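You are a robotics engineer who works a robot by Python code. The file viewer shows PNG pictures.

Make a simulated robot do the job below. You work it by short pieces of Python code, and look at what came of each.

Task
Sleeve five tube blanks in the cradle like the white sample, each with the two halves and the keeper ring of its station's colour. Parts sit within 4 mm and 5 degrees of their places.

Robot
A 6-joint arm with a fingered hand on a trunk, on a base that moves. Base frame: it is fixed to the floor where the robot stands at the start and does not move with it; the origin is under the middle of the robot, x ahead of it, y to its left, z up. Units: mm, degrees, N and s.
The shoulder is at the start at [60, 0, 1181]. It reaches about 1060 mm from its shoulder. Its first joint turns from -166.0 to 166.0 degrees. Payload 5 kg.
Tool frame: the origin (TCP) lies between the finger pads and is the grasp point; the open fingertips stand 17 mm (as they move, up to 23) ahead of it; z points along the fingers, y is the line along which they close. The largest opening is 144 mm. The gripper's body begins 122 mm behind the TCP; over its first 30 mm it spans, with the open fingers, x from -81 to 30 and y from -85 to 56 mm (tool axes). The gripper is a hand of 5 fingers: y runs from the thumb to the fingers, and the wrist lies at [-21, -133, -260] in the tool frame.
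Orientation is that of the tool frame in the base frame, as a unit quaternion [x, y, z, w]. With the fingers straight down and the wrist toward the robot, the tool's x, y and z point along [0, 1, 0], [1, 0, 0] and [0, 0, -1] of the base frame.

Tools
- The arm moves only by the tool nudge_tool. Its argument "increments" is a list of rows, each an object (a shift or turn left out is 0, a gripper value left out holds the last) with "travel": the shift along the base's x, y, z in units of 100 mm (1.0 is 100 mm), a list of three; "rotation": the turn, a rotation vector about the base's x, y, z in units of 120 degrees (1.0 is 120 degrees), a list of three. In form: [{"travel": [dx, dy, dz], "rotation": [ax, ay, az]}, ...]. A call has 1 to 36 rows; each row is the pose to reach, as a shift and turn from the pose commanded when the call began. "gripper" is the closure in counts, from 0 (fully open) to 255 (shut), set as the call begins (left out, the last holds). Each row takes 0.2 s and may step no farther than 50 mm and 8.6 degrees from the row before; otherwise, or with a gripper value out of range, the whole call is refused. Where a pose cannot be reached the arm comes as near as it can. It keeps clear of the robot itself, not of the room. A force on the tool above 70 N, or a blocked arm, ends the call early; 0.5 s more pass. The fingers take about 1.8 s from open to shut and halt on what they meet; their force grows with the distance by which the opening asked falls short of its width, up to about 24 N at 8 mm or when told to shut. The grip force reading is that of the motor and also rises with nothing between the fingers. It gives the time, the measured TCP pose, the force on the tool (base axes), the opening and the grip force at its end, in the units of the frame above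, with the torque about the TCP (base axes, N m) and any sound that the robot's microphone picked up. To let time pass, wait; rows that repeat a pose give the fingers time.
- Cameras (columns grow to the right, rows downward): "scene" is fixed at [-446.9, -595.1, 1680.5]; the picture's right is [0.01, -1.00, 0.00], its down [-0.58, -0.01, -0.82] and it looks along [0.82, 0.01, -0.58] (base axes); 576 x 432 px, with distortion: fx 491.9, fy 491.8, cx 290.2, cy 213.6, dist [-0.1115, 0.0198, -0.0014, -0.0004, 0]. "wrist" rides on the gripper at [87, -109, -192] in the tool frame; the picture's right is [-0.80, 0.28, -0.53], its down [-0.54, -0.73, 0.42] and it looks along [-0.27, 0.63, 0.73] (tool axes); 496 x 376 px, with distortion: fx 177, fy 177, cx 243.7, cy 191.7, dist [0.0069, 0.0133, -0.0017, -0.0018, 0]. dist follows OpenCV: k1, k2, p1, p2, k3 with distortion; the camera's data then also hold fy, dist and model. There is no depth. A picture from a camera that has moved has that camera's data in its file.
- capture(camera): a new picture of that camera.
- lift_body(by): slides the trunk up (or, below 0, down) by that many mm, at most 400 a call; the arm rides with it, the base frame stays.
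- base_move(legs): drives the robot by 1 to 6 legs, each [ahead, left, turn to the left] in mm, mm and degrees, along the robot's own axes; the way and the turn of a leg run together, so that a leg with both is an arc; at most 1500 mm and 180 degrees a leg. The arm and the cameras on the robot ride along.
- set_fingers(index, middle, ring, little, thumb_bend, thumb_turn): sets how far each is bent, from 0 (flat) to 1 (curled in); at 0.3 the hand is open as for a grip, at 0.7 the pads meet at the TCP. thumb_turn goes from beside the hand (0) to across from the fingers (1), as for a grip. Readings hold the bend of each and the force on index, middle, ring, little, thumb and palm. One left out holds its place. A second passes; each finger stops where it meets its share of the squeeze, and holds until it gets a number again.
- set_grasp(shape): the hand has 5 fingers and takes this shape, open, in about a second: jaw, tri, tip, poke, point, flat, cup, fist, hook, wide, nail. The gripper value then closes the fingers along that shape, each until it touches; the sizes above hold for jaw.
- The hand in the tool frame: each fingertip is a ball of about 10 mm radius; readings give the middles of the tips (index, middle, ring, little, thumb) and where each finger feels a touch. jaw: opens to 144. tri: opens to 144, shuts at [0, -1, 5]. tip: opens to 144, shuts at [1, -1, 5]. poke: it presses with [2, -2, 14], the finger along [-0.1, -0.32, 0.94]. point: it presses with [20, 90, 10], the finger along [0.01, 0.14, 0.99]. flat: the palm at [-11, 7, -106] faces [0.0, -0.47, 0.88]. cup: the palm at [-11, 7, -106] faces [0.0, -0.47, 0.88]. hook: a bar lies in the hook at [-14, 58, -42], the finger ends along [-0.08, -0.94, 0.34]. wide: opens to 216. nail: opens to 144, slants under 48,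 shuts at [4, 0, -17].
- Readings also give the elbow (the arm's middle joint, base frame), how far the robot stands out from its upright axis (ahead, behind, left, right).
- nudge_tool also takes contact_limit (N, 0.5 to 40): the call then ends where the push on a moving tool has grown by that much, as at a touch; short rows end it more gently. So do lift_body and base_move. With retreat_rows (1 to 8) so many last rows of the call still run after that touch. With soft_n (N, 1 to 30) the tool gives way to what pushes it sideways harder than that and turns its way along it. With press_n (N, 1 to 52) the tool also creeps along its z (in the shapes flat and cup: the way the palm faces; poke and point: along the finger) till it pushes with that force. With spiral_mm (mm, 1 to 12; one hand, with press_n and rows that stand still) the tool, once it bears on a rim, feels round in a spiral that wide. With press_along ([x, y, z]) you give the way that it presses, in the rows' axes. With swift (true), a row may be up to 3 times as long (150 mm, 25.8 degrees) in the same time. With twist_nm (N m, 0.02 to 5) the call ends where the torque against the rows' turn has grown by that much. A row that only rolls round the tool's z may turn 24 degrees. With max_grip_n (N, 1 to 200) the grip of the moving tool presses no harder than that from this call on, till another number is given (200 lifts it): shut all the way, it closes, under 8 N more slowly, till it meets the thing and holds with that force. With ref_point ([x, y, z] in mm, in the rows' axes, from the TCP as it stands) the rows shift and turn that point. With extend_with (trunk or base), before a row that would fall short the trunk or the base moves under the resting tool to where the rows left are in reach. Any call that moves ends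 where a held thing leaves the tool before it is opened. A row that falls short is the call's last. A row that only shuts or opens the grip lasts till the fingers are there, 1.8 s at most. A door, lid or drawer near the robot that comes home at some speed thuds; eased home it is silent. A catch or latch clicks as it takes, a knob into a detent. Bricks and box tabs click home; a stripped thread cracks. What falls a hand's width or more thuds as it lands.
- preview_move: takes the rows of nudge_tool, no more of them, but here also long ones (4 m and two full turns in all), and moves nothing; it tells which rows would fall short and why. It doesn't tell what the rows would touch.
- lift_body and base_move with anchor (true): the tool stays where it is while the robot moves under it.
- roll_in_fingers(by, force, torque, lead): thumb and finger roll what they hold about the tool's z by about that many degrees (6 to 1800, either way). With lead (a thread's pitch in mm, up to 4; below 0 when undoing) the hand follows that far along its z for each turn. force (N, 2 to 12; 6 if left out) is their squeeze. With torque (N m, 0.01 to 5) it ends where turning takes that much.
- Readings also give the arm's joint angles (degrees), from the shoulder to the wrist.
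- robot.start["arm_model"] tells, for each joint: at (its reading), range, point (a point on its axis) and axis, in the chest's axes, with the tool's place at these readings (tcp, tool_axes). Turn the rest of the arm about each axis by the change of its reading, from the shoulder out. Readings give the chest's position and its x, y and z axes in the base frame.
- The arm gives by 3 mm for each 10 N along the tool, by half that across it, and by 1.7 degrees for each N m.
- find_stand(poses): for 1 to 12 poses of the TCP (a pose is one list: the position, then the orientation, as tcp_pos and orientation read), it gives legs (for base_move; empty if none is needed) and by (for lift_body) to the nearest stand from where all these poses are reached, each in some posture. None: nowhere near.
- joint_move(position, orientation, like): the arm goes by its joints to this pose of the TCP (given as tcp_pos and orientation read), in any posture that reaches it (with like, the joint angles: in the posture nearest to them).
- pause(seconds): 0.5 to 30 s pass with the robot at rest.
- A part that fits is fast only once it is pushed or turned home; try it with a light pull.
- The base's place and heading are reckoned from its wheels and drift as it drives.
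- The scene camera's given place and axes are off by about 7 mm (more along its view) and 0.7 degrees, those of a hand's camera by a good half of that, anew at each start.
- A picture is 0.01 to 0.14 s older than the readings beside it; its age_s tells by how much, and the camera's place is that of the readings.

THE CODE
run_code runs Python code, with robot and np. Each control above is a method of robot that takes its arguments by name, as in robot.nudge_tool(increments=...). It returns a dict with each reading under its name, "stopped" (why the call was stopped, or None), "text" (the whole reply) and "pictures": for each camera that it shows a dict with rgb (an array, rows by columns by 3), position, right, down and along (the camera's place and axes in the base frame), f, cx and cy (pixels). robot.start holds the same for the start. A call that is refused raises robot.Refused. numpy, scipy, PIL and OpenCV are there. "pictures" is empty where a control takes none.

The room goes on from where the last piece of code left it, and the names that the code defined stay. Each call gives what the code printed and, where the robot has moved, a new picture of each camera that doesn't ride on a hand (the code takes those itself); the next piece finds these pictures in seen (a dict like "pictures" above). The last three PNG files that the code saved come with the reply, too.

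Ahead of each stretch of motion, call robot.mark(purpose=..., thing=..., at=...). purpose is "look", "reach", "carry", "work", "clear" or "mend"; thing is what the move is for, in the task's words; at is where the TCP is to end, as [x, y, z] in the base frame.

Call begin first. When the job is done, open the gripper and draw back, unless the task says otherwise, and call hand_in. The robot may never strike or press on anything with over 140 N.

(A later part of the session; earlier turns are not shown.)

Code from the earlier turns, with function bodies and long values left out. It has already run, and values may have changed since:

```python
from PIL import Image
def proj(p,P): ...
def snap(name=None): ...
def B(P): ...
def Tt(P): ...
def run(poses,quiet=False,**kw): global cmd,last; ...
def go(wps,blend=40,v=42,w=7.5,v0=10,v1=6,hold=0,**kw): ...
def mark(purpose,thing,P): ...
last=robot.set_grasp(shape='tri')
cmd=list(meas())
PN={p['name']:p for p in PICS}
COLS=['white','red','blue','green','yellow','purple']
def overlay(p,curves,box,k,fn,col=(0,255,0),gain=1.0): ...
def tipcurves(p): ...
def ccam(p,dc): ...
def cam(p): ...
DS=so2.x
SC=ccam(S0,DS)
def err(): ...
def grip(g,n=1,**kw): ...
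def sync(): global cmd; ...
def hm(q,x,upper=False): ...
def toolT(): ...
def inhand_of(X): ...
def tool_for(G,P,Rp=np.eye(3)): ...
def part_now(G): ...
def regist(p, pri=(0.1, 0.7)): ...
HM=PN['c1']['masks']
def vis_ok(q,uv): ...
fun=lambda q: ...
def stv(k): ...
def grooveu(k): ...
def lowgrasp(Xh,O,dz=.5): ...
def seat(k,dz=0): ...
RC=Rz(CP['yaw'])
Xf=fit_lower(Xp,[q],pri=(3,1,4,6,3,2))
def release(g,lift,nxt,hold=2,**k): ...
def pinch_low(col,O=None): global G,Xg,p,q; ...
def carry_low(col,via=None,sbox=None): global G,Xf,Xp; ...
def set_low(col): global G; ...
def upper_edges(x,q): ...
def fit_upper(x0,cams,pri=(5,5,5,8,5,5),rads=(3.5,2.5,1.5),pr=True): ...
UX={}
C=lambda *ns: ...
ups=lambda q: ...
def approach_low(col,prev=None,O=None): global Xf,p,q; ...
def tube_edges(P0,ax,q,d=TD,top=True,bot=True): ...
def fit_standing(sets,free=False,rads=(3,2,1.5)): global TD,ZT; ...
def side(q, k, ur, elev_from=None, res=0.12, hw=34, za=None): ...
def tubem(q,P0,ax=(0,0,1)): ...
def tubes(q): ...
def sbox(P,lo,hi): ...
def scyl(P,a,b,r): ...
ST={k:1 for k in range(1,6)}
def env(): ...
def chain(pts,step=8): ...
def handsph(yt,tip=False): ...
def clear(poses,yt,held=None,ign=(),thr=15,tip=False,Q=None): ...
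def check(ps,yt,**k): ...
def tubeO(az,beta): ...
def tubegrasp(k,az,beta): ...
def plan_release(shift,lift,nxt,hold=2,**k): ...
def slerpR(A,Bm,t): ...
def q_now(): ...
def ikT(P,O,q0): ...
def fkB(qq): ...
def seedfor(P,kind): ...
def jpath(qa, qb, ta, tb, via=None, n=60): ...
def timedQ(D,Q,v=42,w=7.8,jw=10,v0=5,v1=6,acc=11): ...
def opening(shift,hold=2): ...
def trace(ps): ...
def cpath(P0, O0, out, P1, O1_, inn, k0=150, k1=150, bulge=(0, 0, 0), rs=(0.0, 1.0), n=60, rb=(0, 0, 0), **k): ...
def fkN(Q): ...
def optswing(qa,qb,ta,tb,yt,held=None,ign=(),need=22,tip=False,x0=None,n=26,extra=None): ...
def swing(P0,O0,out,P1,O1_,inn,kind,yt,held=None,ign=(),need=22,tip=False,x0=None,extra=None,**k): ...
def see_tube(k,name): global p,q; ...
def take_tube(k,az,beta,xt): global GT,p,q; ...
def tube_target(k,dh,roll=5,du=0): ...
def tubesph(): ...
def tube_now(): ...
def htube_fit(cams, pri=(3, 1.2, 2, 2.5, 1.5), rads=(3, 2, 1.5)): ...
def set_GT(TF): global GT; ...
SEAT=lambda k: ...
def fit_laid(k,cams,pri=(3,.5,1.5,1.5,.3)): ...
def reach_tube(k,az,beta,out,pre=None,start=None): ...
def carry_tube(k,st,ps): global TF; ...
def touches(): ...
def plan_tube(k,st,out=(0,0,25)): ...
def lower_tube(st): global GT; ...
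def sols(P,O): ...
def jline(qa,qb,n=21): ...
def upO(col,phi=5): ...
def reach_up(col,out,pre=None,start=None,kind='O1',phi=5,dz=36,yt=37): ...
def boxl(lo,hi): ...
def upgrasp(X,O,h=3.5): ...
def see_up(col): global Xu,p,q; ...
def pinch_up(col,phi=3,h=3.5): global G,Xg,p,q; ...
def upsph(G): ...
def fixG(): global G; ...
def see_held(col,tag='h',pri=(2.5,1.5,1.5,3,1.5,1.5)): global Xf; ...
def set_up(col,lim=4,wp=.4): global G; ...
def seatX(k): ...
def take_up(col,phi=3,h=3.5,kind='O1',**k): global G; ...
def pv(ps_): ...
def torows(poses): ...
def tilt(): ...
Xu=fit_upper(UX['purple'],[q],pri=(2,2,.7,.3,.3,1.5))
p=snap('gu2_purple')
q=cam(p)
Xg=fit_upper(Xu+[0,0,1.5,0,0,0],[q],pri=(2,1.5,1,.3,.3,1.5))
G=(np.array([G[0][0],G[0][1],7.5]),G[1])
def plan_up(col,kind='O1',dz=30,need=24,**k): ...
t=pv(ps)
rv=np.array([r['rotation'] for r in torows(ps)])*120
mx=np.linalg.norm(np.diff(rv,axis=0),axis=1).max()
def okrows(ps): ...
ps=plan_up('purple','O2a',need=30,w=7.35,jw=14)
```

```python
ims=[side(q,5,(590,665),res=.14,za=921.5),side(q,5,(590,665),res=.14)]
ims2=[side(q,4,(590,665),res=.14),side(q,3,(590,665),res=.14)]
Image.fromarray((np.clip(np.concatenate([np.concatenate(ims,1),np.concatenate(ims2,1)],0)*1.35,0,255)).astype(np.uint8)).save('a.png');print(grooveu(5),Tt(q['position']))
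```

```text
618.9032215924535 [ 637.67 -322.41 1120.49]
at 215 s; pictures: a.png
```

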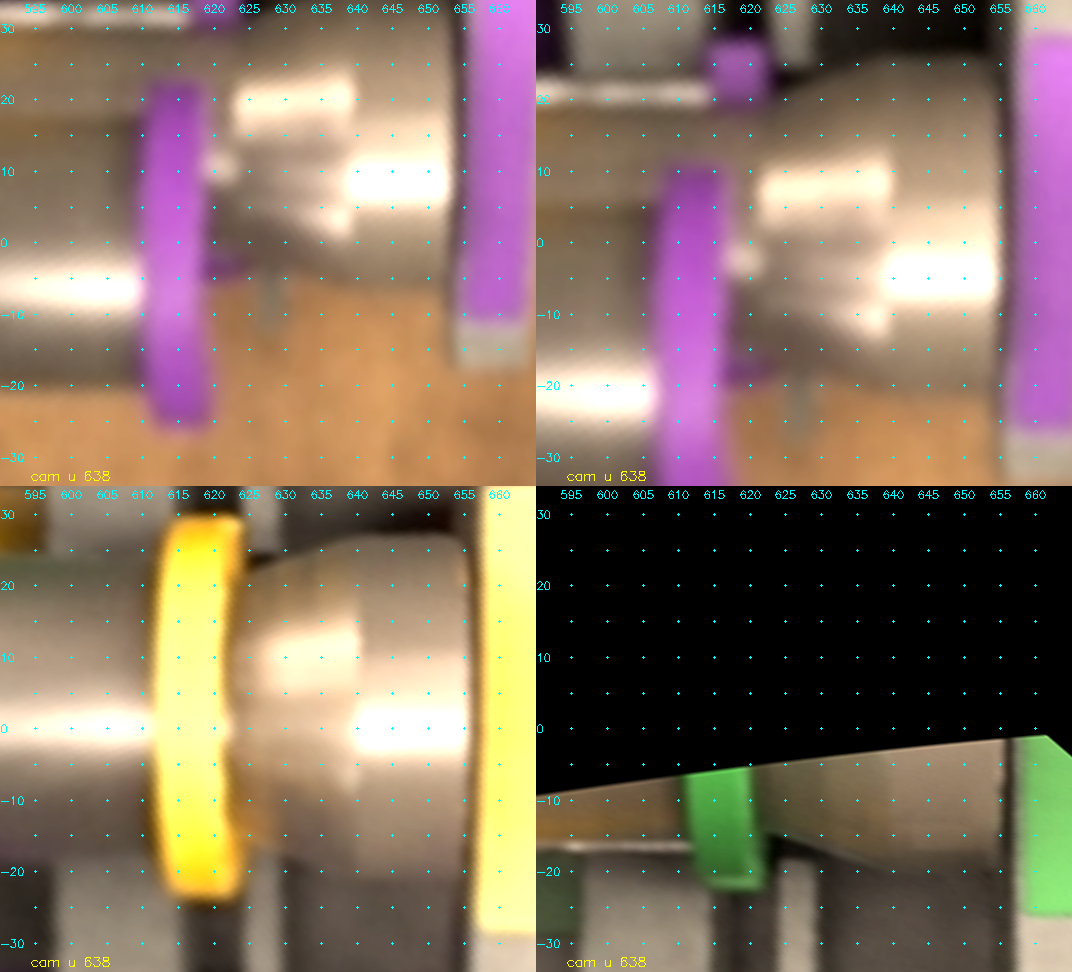

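```python
Xf[0]=553.0
set_up('purple')
Image.fromarray((np.clip(np.concatenate([side(q,5,(590,665),res=.14),side(q,4,(590,665),res=.14)],1)*1.35,0,255)).astype(np.uint8)).save('a.png')
```

```text
t 217.1 stop stopped in row 5: the force on the tool changed by as much as was asked; the commanded pose now lies on the row's line, as far along as the tool got tcpT [ 554.1  -438.16  903.6 ] cmdT [ 554.1  -438.16  903.6 ] rot err [0. 0. 0.] F [ 0.45  3.24 -1.5 ] M [0.04 0.02 0.04] w 37.3 g 10.2 ff [2.6, 4.2, 0.0, 0.0, 10.1, 0.0] q [ 27.5  13.  143.3 125.4 -51.  -21.6] chest z 1181.7
    ['touch: [[12.1, 20.2, 5.9], [-12.0, 20.2, 5.3], -, -, [0.1, -21.7, 5.2]]', "joints allow a turn about the tool's z of: [40.0, -10.0]", "stopped in row 5: the force on the tool changed by as much as was asked; the commanded pose now lies on the row's line, as far along as the tool got"]
part [ 554.08 -437.11  894.05    0.14    0.06    0.13] seat [ 555.7  -438.48  893.5 ]
regist s_purple 78 [ 0.08 -0.09  0.37 -0.02 -1.11 -1.43] shiftT [1.01 0.17 1.5 ]
by hand [ 554.08 -437.11  894.05    0.14    0.06    0.13]
fit [ 556.48 -437.4   890.83   -1.06   -2.38   -0.24] sd [0.29 0.32 0.4  2.09 0.4  0.27] [20, 41] med 0.84
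seat [ 555.7  -438.48  893.5 ]
at 217 s; pictures: scene, b.png, a.png
```

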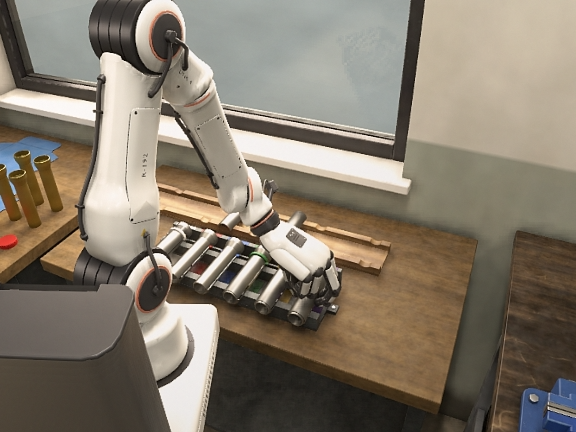

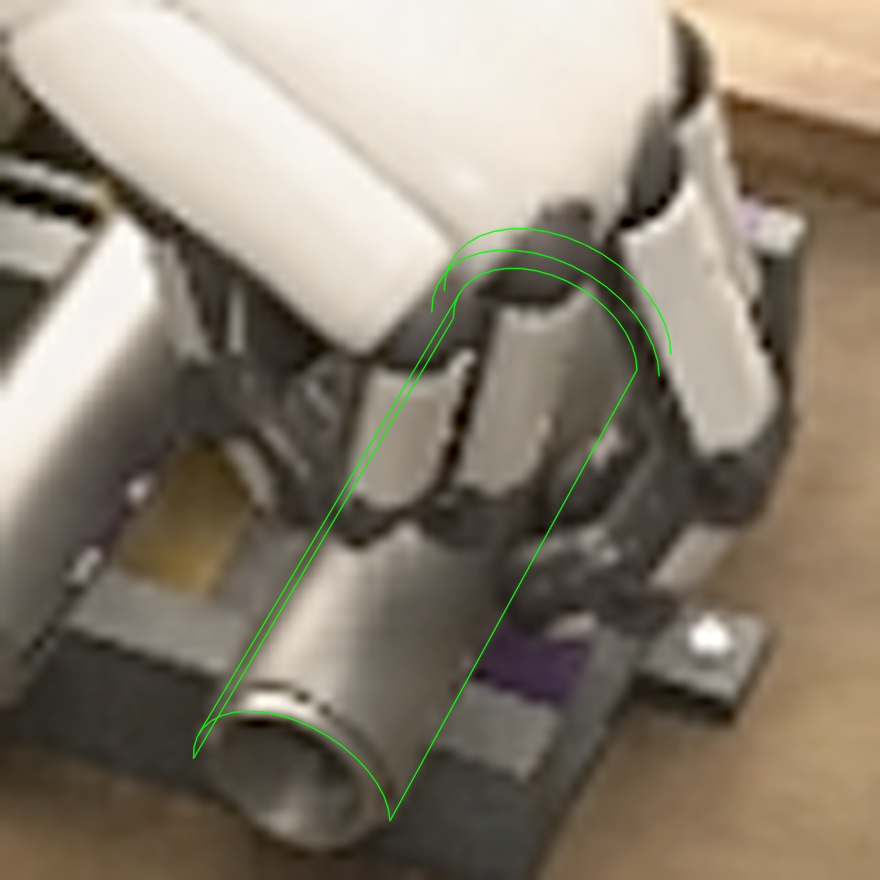

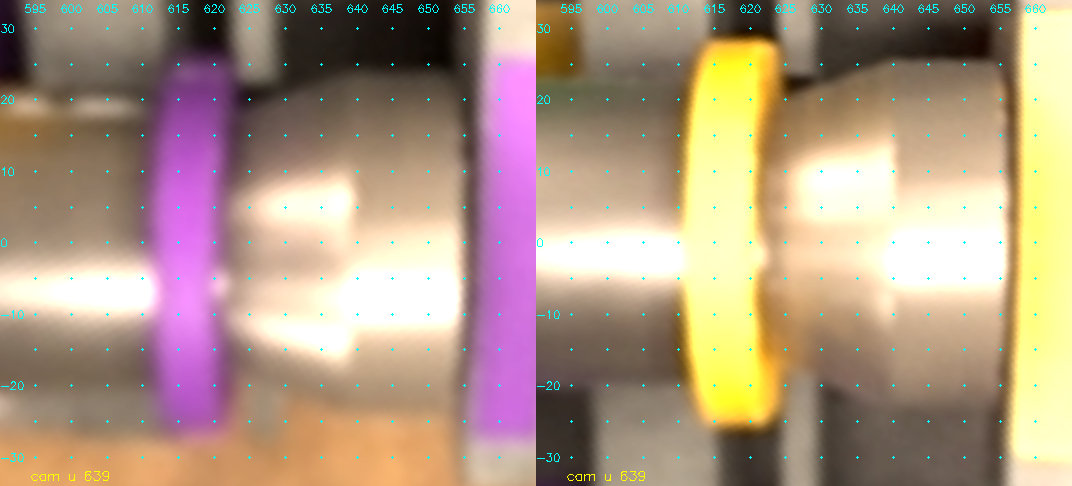

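```python
ST[5]=3
pre,P_,R_=opening([.3,.7,-2])
ps,Pg=reach_up('blue',[0,0,32],pre,(P_,R_),kind='O2a',phi=2)
if okrows(ps):
    mark('reach','blue upper half',Pg);run(ps,gripper=160)
    see_up('blue')
    sc=ccam(robot.capture(camera='scene')['pictures']['scene'],DS)
    cx,cy=proj(SC,B([556,stv(5),905]))[0].round().astype(int)
    overlay(sc,hm(sc,seatX(5),True),(cx-65,cy-45,cx+45,cy+45),10,'b.png',gain=1.3)
```

```text
rows 14 ok True min [ 11.   7.  97. 125. -75. -32.] max [ 28.  38. 144. 158. -51. -21.] maxstep [3. 5. 7. 6. 4. 4.]
   {('index', 'sleeve5'): (5.3, 1), ('index', 'tube5'): (8.8, 1), ('middle', 'saddleF'): (11.9, 1), ('middle', 'sleeve5'): (5.5, 1), ('middle', 'tube5'): (9.0, 1), ('thumb', 'sleeve4'): (7.1, 1), ('thumb', 'tube4'): (10.8, 1), ('thumb', 'sleeve5'): (6.7, 0), ('thumb', 'tube5'): (10.2, 0), ('thumb', 'Ublue'): (19.6, 13)}
[[554, -438, 903], [554, -437, 902], [554, -437, 910], [554, -437, 930], [571, -431, 951], [605, -412, 960], [640, -389, 962], [674, -365, 958], [708, -342, 952], [740, -322, 946], [765, -305, 941], [782, -292, 934], [789, -286, 923], [789, -286, 916]]
final {('index', 'Ublue'): (6.9, 2), ('middle', 'Ublue'): (6.9, 2), ('thumb', 'Ublue'): (5.6, 2), ('index', 'railR'): (18.0, 2), ('middle', 'railF'): (15.4, 2), ('thumb', 'table'): (11.7, 2), ('index', 'table'): (16.8, 2), ('middle', 'table'): (16.8, 2)}
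every row is in reach 14 0.592278468994415
t 220.3 stop None tcpT [ 790.09 -286.33  914.7 ] cmdT [ 789.22 -285.66  915.92] rot err [-0.14  0.14 -0.4 ] F [0.31 0.79 0.5 ] M [-0.01 -0.04 -0.01] w 54.2 g 0.0 ff [0.1, 0.0, 0.0, 0.0, 0.0, 0.0] q [ 10.8  38.5  96.4 157.6 -74.7 -29.7] chest z 1180.8
    ["joints allow a turn about the tool's z of: [0.0, -80.0]"]
fit [ 787.06 -283.53  870.68    0.02   -0.02  179.38] sd [0.26 0.57 0.89 0.3  0.3  0.4 ] [28] med 0.4
was [ 789.22 -285.04  871.5     0.02    0.01  180.02]
at 220 s; pictures: scene, a.png, b.png
```

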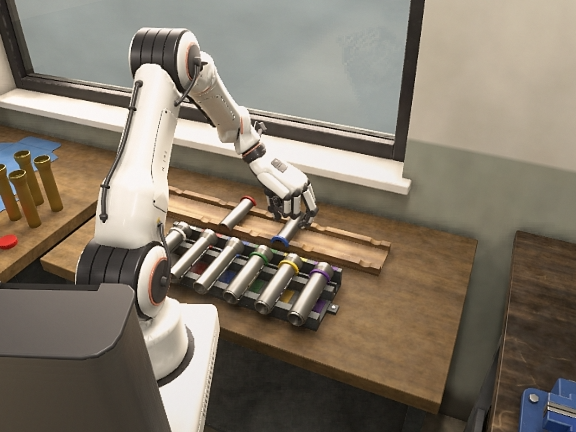

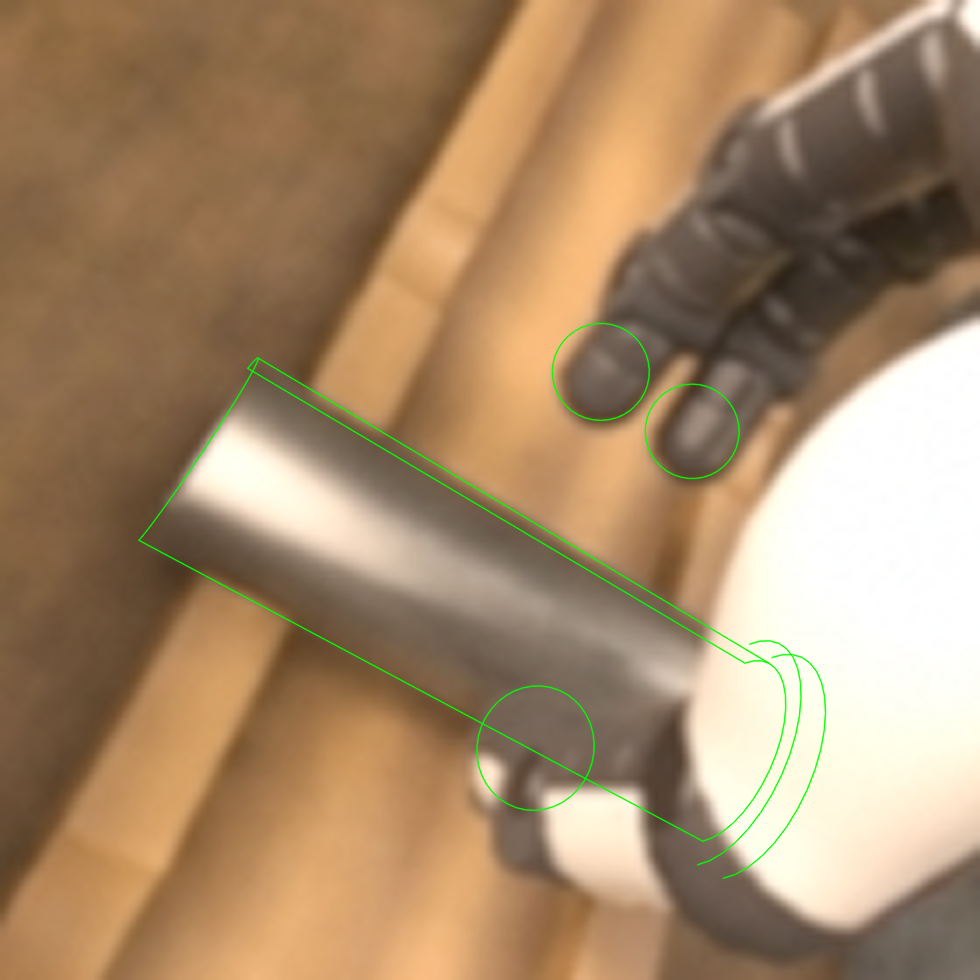

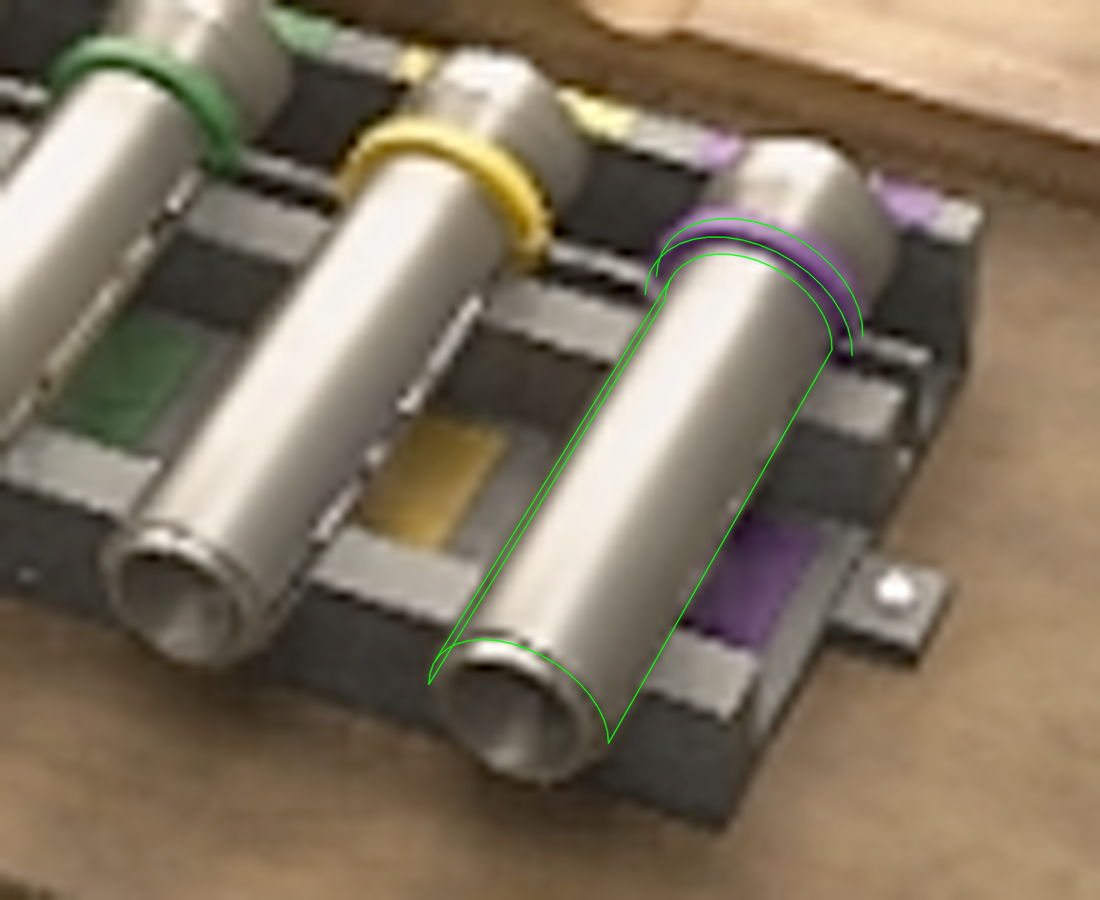

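```python
def pinch2(col,phi=2,zt=878.9):
    global p,q,Xg,G
    UX[col]=Xu.copy();O=upO(col,phi);e=err()[2];sync()
    Pg=upgrasp(Xu,O);Pg[2]=zt+.5*e
    go([(Pg,O)],v=14,contact_limit=4)
    if last['stopped']: return False
    grip(255,max_grip_n=6);print(last['fingertips']);print('tilt',tilt())
    p=snap('gu_'+col);PN['gu_'+col]=p;p['masks']=HM;q=cam(p)
    Xg=fit_upper(Xu,[q],pri=(2,1.5,1,.3,.3,1.5));G=inhand_of(Xg);print('G',G[0])
    G=(np.array([G[0][0],G[0][1],7.5]),G[1]);fixG()
    overlay(q,hm(q,Xg,True)+tipcurves(q),(150,150,290,290),7,'a.png',gain=1.1);return True
pinch2('blue')
```

```text
t 222.5 stop None tcpT [ 788.23 -285.29  879.3 ] cmdT [ 787.05 -284.16  878.29] rot err [ 0.2  -0.38  0.27] F [-0.75  0.22  0.5 ] M [0.03 0.   0.03] w 54.2 g 0.0 ff [0.0, 0.1, 0.1, 0.0, 0.0, 0.0] q [ 10.6  41.8  96.9 155.  -71.1 -27.5] chest z 1180.8
    ["joints allow a turn about the tool's z of: [10.0, -70.0]"]
t 224.0 stop None tcpT [ 788.15 -285.1   879.2 ] cmdT [ 787.05 -284.16  878.29] rot err [ 0.16 -0.15  0.38] F [ 1.01  0.44 -1.  ] M [-0.04  0.02 -0.02] w 39.4 g 6.3 ff [1.9, 3.3, 0.0, 0.0, 5.3, 0.0] q [ 10.5  41.8  96.9 155.  -71.1 -27.5] chest z 1180.7
    ['mean force: [-0.01, 0.18, -0.02]', 'touch: [[13.0, 19.8, 6.1], [-13.1, 20.4, 6.0], -, -, [0.1, -22.0, 4.9]]', "joints allow a turn about the tool's z of: [10.0, -70.0]"]
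[[13.2, 28.0, 4.6], [-12.9, 28.2, 5.4], [-36.3, -9.5, -85.4], [-50.6, -11.0, -93.9], [0.4, -31.5, 4.0]]
touch-tip dz [1.5 0.6 0.9]
tilt 0.9750000000000001
fit [ 787.13 -284.05  870.05    0.05   -0.05  179.75] sd [0.25 0.54 0.87 0.3  0.3  0.5 ] [24] med 0.38
G [-1.04 -1.34  9.11]
at 224 s; pictures: scene, a.png
```

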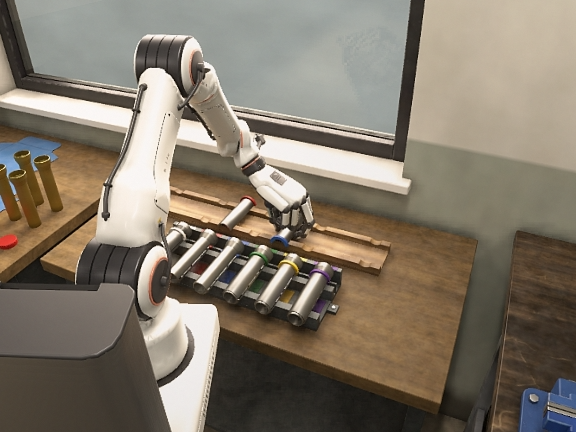

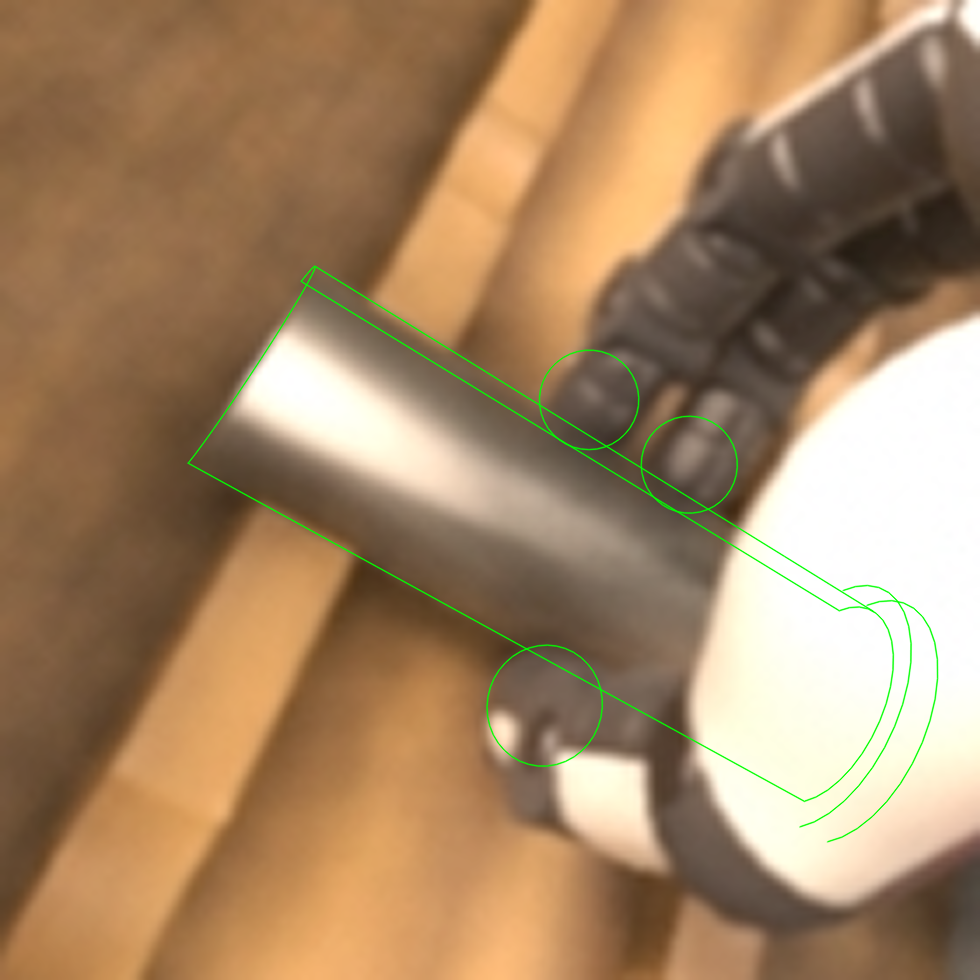

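```python
def okrows(ps):
    t=pv(ps);print(t,len(ps));return t.startswith('every') and len(ps)<=36
ps=plan_up('blue','O1',need=30,w=7.6,jw=14)
if okrows(ps):
    mark('carry','blue upper half',tool_for(G,seat(2),RC)[0]);run(ps,max_grip_n=10)
    if not last['stopped']: print(tilt());see_held('blue')
```

```text
rows 32 ok True min [   5.   10.   97. -113.  -73.  -29.] max [ 42.  42. 143. 156. -46.  60.] maxstep [ 4.  2.  5. 14.  3.  5.]
   {('index', 'table'): (16.5, 0), ('index', 'railR'): (19.1, 0), ('middle', 'table'): (16.4, 0), ('middle', 'railF'): (14.2, 0), ('thumb', 'table'): (12.0, 0), ('held', 'table'): (19.9, 0), ('held', 'railF'): (-2.6, 0), ('held', 'railR'): (-2.7, 0), ('thumb', 'tube2'): (12.9, 31), ('held', 'tube2'): (8.5, 31), ('index', 'tube2'): (17.4, 31), ('middle', 'tube2'): (17.4, 31), ('thumb', 'low2'): (19.2, 31)}
[[788, -285, 880], [788, -285, 883], [788, -285, 892], [787, -284, 909], [785, -279, 916], [784, -276, 920], [785, -274, 925], [787, -272, 928], [788, -268, 931], [789, -264, 933], [789, -259, 933], [786, -254, 933], [782, -249, 933], [777, -244, 932], [770, -240, 932], [763, -236, 934], [756, -233, 936], [748, -230, 941], [739, -227, 946], [728, -223, 952], [715, -219, 958], [699, -215, 962], [681, -212, 965], [662, -209, 966], [641, -206, 966], [620, -205, 965], [600, -204, 963], [582, -203, 961], [569, -201, 957], [559, -199, 950], [555, -197, 939], [555, -197, 931]]
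every row is in reach 32
t 230.9 stop None tcpT [ 554.13 -195.78  932.6 ] cmdT [ 555.22 -197.08  931.05] rot err [-0.19  0.17 -0.37] F [-0.07  1.17 -2.  ] M [ 0.01 -0.01 -0.02] w 37.4 g 9.8 ff [3.0, 4.6, 0.0, 0.0, 7.6, 0.0] q [  34.2   13.1  135.2 -112.9  -61.9   57.6] chest z 1179.5
    ['touch: [[11.8, 19.7, 5.7], [-12.5, 20.6, 6.0], -, -, [0.3, -20.9, 4.5]]', "joints allow a turn about the tool's z of: [30.0, -130.0]"]
touch-tip dz [ 1.2 -1.   0.9]
0.5
regist h_blue 72 [ 0.17 -0.05  0.01 -0.3  -0.02  0.34] shiftT [-0.16  0.16 -0.4 ]
by hand [ 555.12 -197.18  925.05   -0.19    0.17   -0.5 ]
fit [ 553.79 -197.62  922.88   -0.82   -0.07   -0.97] sd [0.29 0.5  0.62 1.69 0.49 0.43] [23, 37] med 0.74
seat [ 556.24 -198.44  893.5 ]
at 231 s; pictures: scene, a.png, b.png
```

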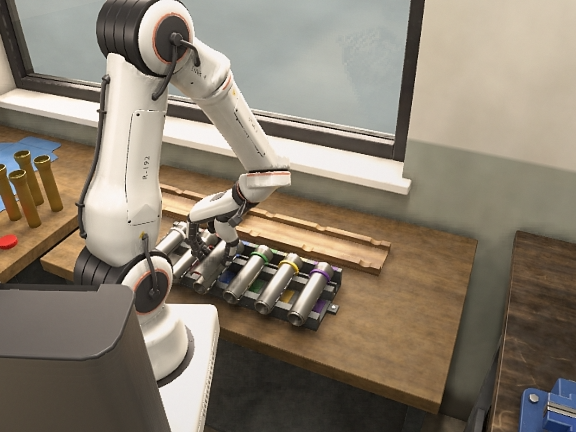

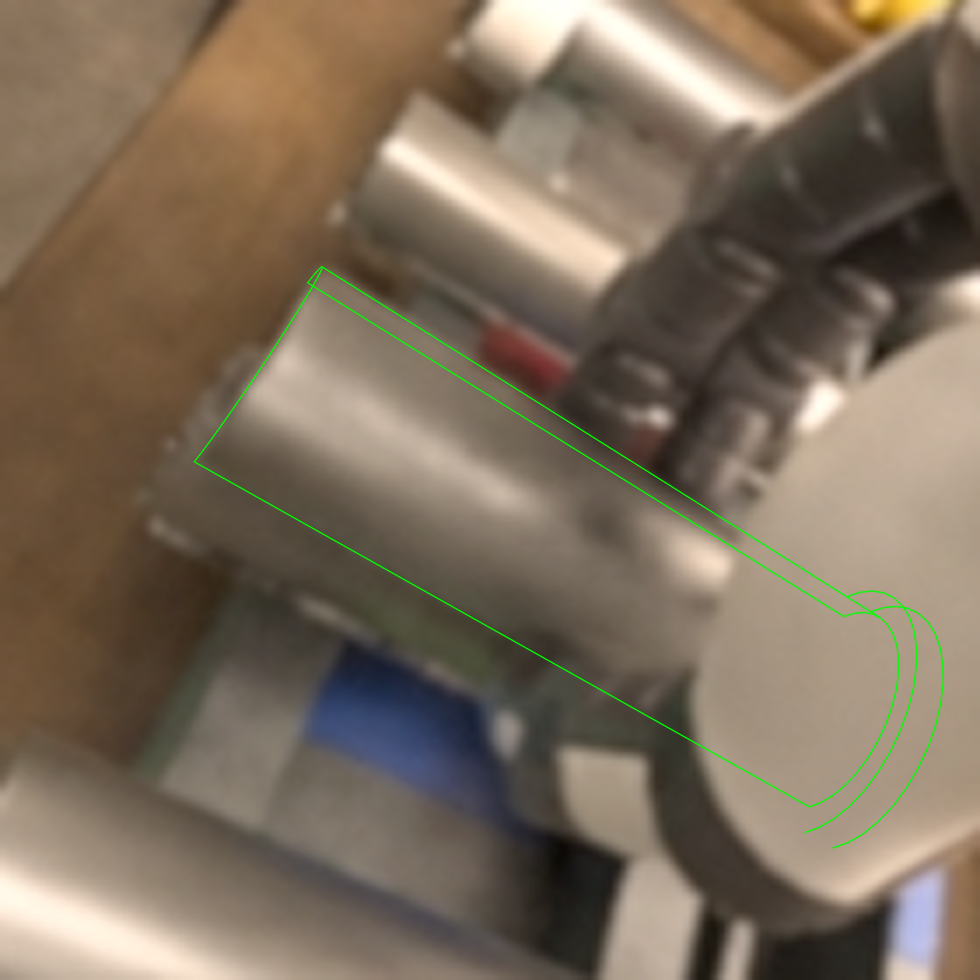

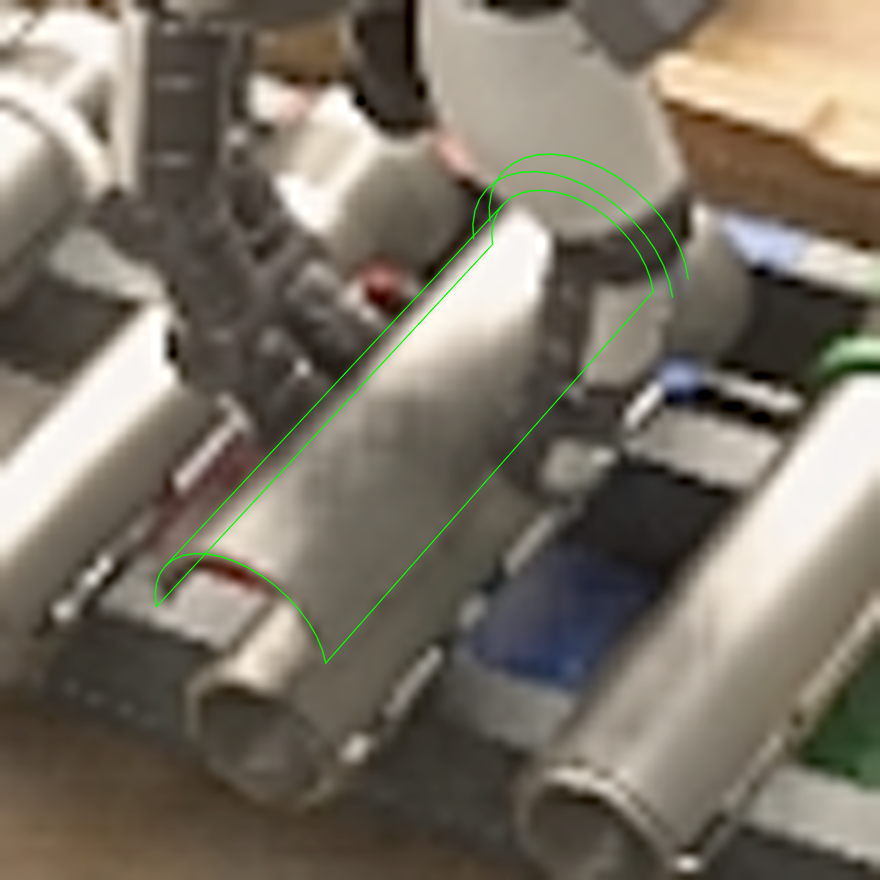

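```python
Xf[0]=554.8;Xf[2]=.5*(Xf[2]+part_now(G)[2])
set_up('blue')
Image.fromarray((np.clip(np.concatenate([side(q,2,(465,530),res=.12),side(q,3,(465,530),res=.12)],1)*1.35,0,255)).astype(np.uint8)).save('a.png')
```

```text
t 232.9 stop stopped in row 5: the force on the tool changed by as much as was asked; the commanded pose now lies on the row's line, as far along as the tool got tcpT [ 554.42 -196.96  904.1 ] cmdT [ 554.42 -196.96  904.1 ] rot err [0. 0. 0.] F [ 0.66 -0.26  0.7 ] M [ 0.04 -0.02  0.04] w 38.4 g 9.7 ff [3.9, 5.4, 0.1, 0.0, 8.9, 0.1] q [  34.5   17.7  134.8 -111.3  -59.4   51.7] chest z 1179.4
    ['touch: [[12.2, 20.6, 5.9], [-11.6, 20.1, 6.2], -, -, [-0.6, -21.1, 5.1]]', "joints allow a turn about the tool's z of: [30.0, -120.0]", "stopped in row 5: the force on the tool changed by as much as was asked; the commanded pose now lies on the row's line, as far along as the tool got"]
part [ 555.18 -198.75  895.46   -0.06   -0.34    0.03] seat [ 556.24 -198.44  893.5 ]
regist s_blue 65 [ 0.04 -0.07 -0.03 -0.4  -0.   -0.47] shiftT [-0.45 -0.41  0.11]
by hand [ 555.18 -198.75  895.46   -0.06   -0.34    0.03]
fit [ 554.39 -198.77  891.02   -3.38   -1.38   -0.28] sd [0.31 0.48 0.67 1.64 0.53 0.39] [18, 37] med 0.57
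seat [ 556.24 -198.44  893.5 ]
at 233 s; pictures: scene, b.png, a.png
```

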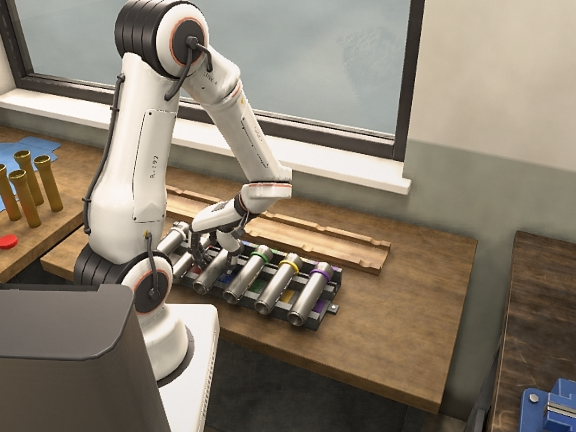

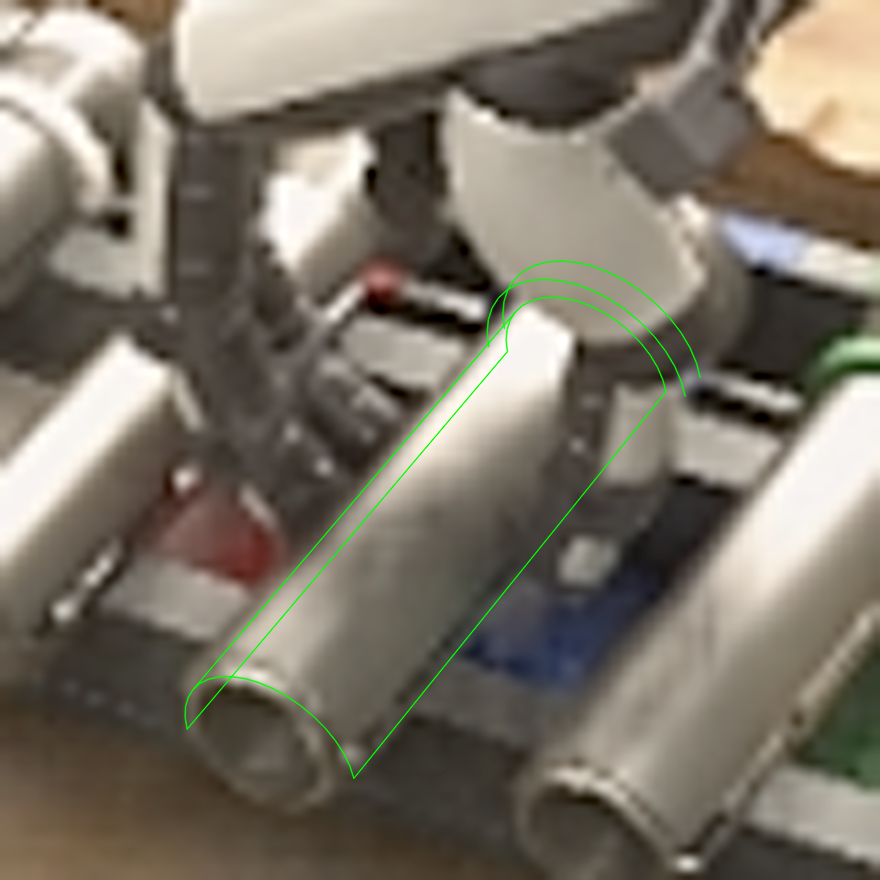

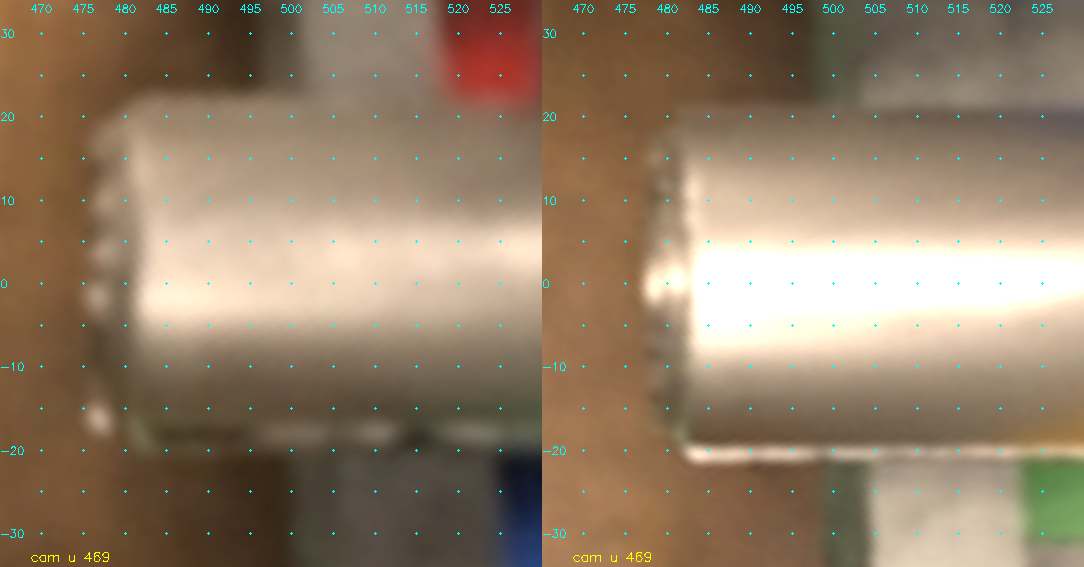

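```python
sync();P_,R_=toolT()
mark('work','blue tube blank',P_+[6,0,0])
run([(B(P_+[d,0,-.3]),cmd[1].copy()) for d in(2,4,6)],contact_limit=7)
p=snap('s2_blue');PN['s2_blue']=p;p['masks']=HM;q=regist(p)
Image.fromarray((np.clip(np.concatenate([side(q,2,(465,530),res=.12),side(q,3,(465,530),res=.12)],1)*1.35,0,255)).astype(np.uint8)).save('a.png')
```

```text
t 234.1 stop None tcpT [ 560.79 -196.83  904.8 ] cmdT [ 560.42 -196.96  903.8 ] rot err [ 0.   -0.    0.11] F [-1.8  1.4  1.1] M [ 0.03 -0.03  0.04] w 38.2 g 9.9 ff [4.1, 5.8, 0.1, 0.0, 8.4, 0.0] q [  34.4   18.3  133.7 -111.5  -59.7   52.4] chest z 1179.5
    ['touch: [[12.8, 20.7, 6.5], [-12.4, 21.0, 7.6], -, -, [0.8, -20.6, 5.1]]', "joints allow a turn about the tool's z of: [30.0, -120.0]"]
regist s2_blue 72 [ 0.08  0.06 -0.05  0.15 -0.09  0.15] shiftT [0.11 0.2  0.02]
at 234 s; pictures: scene, a.png
```

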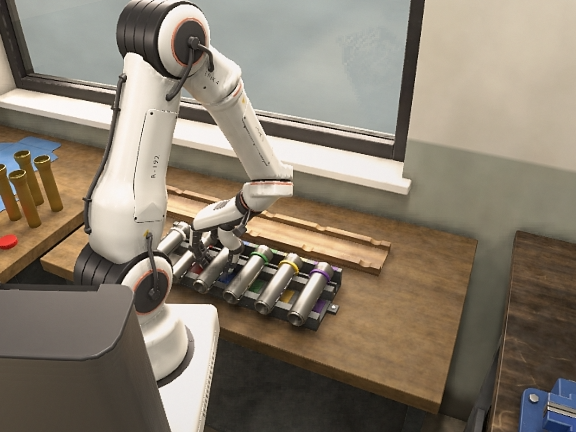

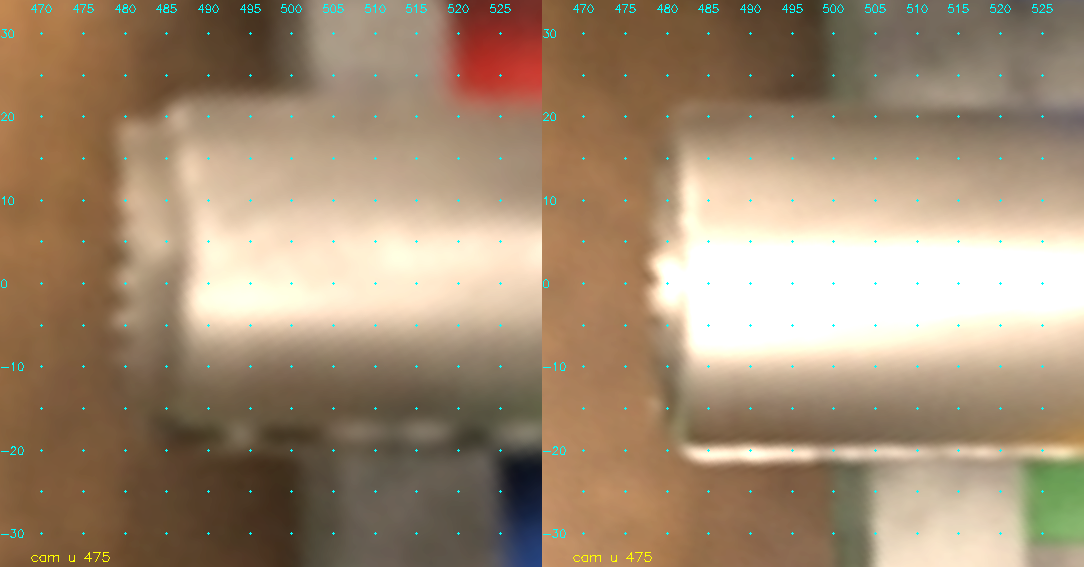

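```python
sync();P_,R_=toolT()
mark('carry','blue upper half',P_+[-4.6,0,0])
run([(B(P_+[d,0,z]),cmd[1].copy()) for d,z in((-2.5,.3),(-4.7,0))])
p=snap('s3_blue');PN['s3_blue']=p;p['masks']=HM;q=regist(p)
Image.fromarray((np.clip(np.concatenate([side(q,2,(465,530),res=.12),side(q,3,(465,530),res=.12)],1)*1.35,0,255)).astype(np.uint8)).save('a.png')
```

```text
t 234.8 stop None tcpT [ 558.02 -196.72  904.6 ] cmdT [ 556.09 -196.83  904.8 ] rot err [ 0.02 -0.11 -0.11] F [0.96 1.07 0.7 ] M [ 0.02 -0.02  0.02] w 37.8 g 10.0 ff [3.7, 5.6, 0.0, 0.0, 8.0, 0.1] q [  34.5   17.9  134.4 -111.3  -59.5   51.8] chest z 1179.5
    ['touch: [[11.7, 21.2, 7.2], [-12.2, 21.3, 6.5], -, -, [-0.5, -21.0, 5.1]]', "joints allow a turn about the tool's z of: [30.0, -120.0]"]
regist s3_blue 63 [ 0.03 -0.07 -0.09 -0.4   0.7  -0.53] shiftT [-0.09 -0.95 -0.16]
at 235 s; pictures: scene, a.png
```

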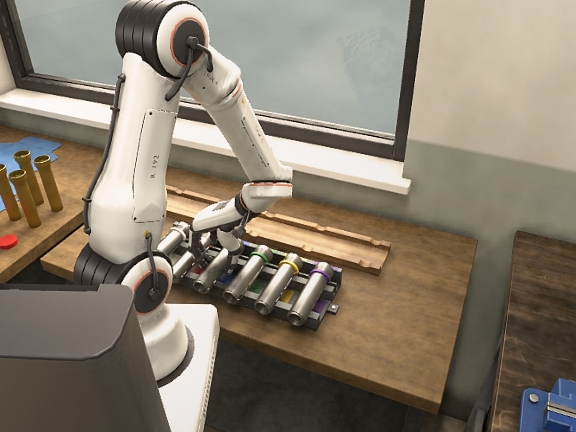

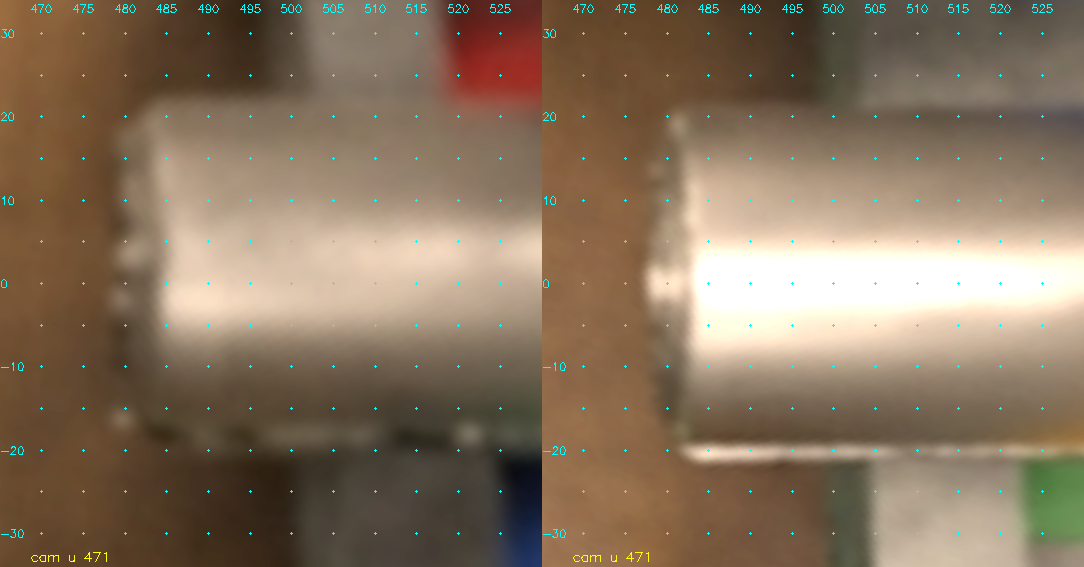

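```python
ST[2]=3
pre,P_,R_=opening([0,0,-.8])
ps,Pg=reach_up('red',[0,0,32],pre,(P_,R_),phi=4.5)
mark('reach','red upper half',Pg);run(ps,gripper=160)
see_up('red')
sc=ccam(robot.capture(camera='scene')['pictures']['scene'],DS)
cx,cy=proj(SC,B([556,stv(3),905]))[0].round().astype(int)
overlay(sc,hm(sc,seatX(2),True),(cx-75,cy-50,cx+85,cy+60),7,'b.png',gain=1.3)
```

```text
rows 14 ok True min [  24.   12.   89. -114.  -71.   52.] max [  35.   43.  135. -110.  -60.   79.] maxstep [2. 5. 7. 1. 3. 5.]
   {('index', 'saddleF'): (15.4, 1), ('index', 'low1'): (9.7, 1), ('index', 'tube1'): (7.3, 1), ('index', 'sleeve2'): (8.1, 1), ('index', 'tube2'): (11.7, 1), ('middle', 'saddleR'): (19.8, 1), ('middle', 'low1'): (7.4, 1), ('middle', 'tube1'): (2.4, 1), ('middle', 'sleeve2'): (8.2, 1), ('middle', 'tube2'): (11.8, 1), ('thumb', 'sleeve2'): (4.5, 1), ('thumb', 'tube2'): (8.0, 1), ('thumb', 'sleeve3'): (10.9, 1), ('thumb', 'tube3'): (14.5, 1), ('thumb', 'Ured'): (18.3, 13)}
[[558, -197, 904], [558, -197, 904], [558, -197, 912], [558, -197, 929], [570, -195, 951], [604, -188, 959], [642, -176, 960], [679, -163, 955], [715, -149, 950], [746, -138, 945], [771, -129, 940], [789, -122, 933], [797, -119, 923], [797, -119, 916]]
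final {('index', 'Ured'): (7.1, 2), ('middle', 'Ured'): (7.1, 2), ('thumb', 'Ured'): (5.4, 2), ('middle', 'railR'): (10.0, 2), ('thumb', 'table'): (10.1, 2), ('thumb', 'railR'): (21.3, 2), ('index', 'table'): (18.4, 2), ('index', 'railF'): (23.9, 2), ('middle', 'table'): (18.4, 2)}
t 238.8 stop None tcpT [ 795.49 -118.62  914.4 ] cmdT [ 796.88 -118.63  915.95] rot err [-0.03  0.5   0.04] F [ 0.14  0.17 -0.7 ] M [ 0.02 -0.04 -0.02] w 53.6 g 0.0 ff [0.0, 0.0, 0.0, 0.0, 0.0, 0.0] q [  23.9   43.2   89.1 -110.5  -70.1   79. ] chest z 1179.7
    ["joints allow a turn about the tool's z of: [70.0, -150.0]"]
fit [ 797.98 -118.47  870.29   -0.12   -0.04   -1.38] sd [0.28 0.61 0.88 0.3  0.3  0.47] [29] med 0.53
was [ 796.87 -119.04  871.5    -0.02   -0.     -1.09]
at 239 s; pictures: scene, a.png, b.png
```

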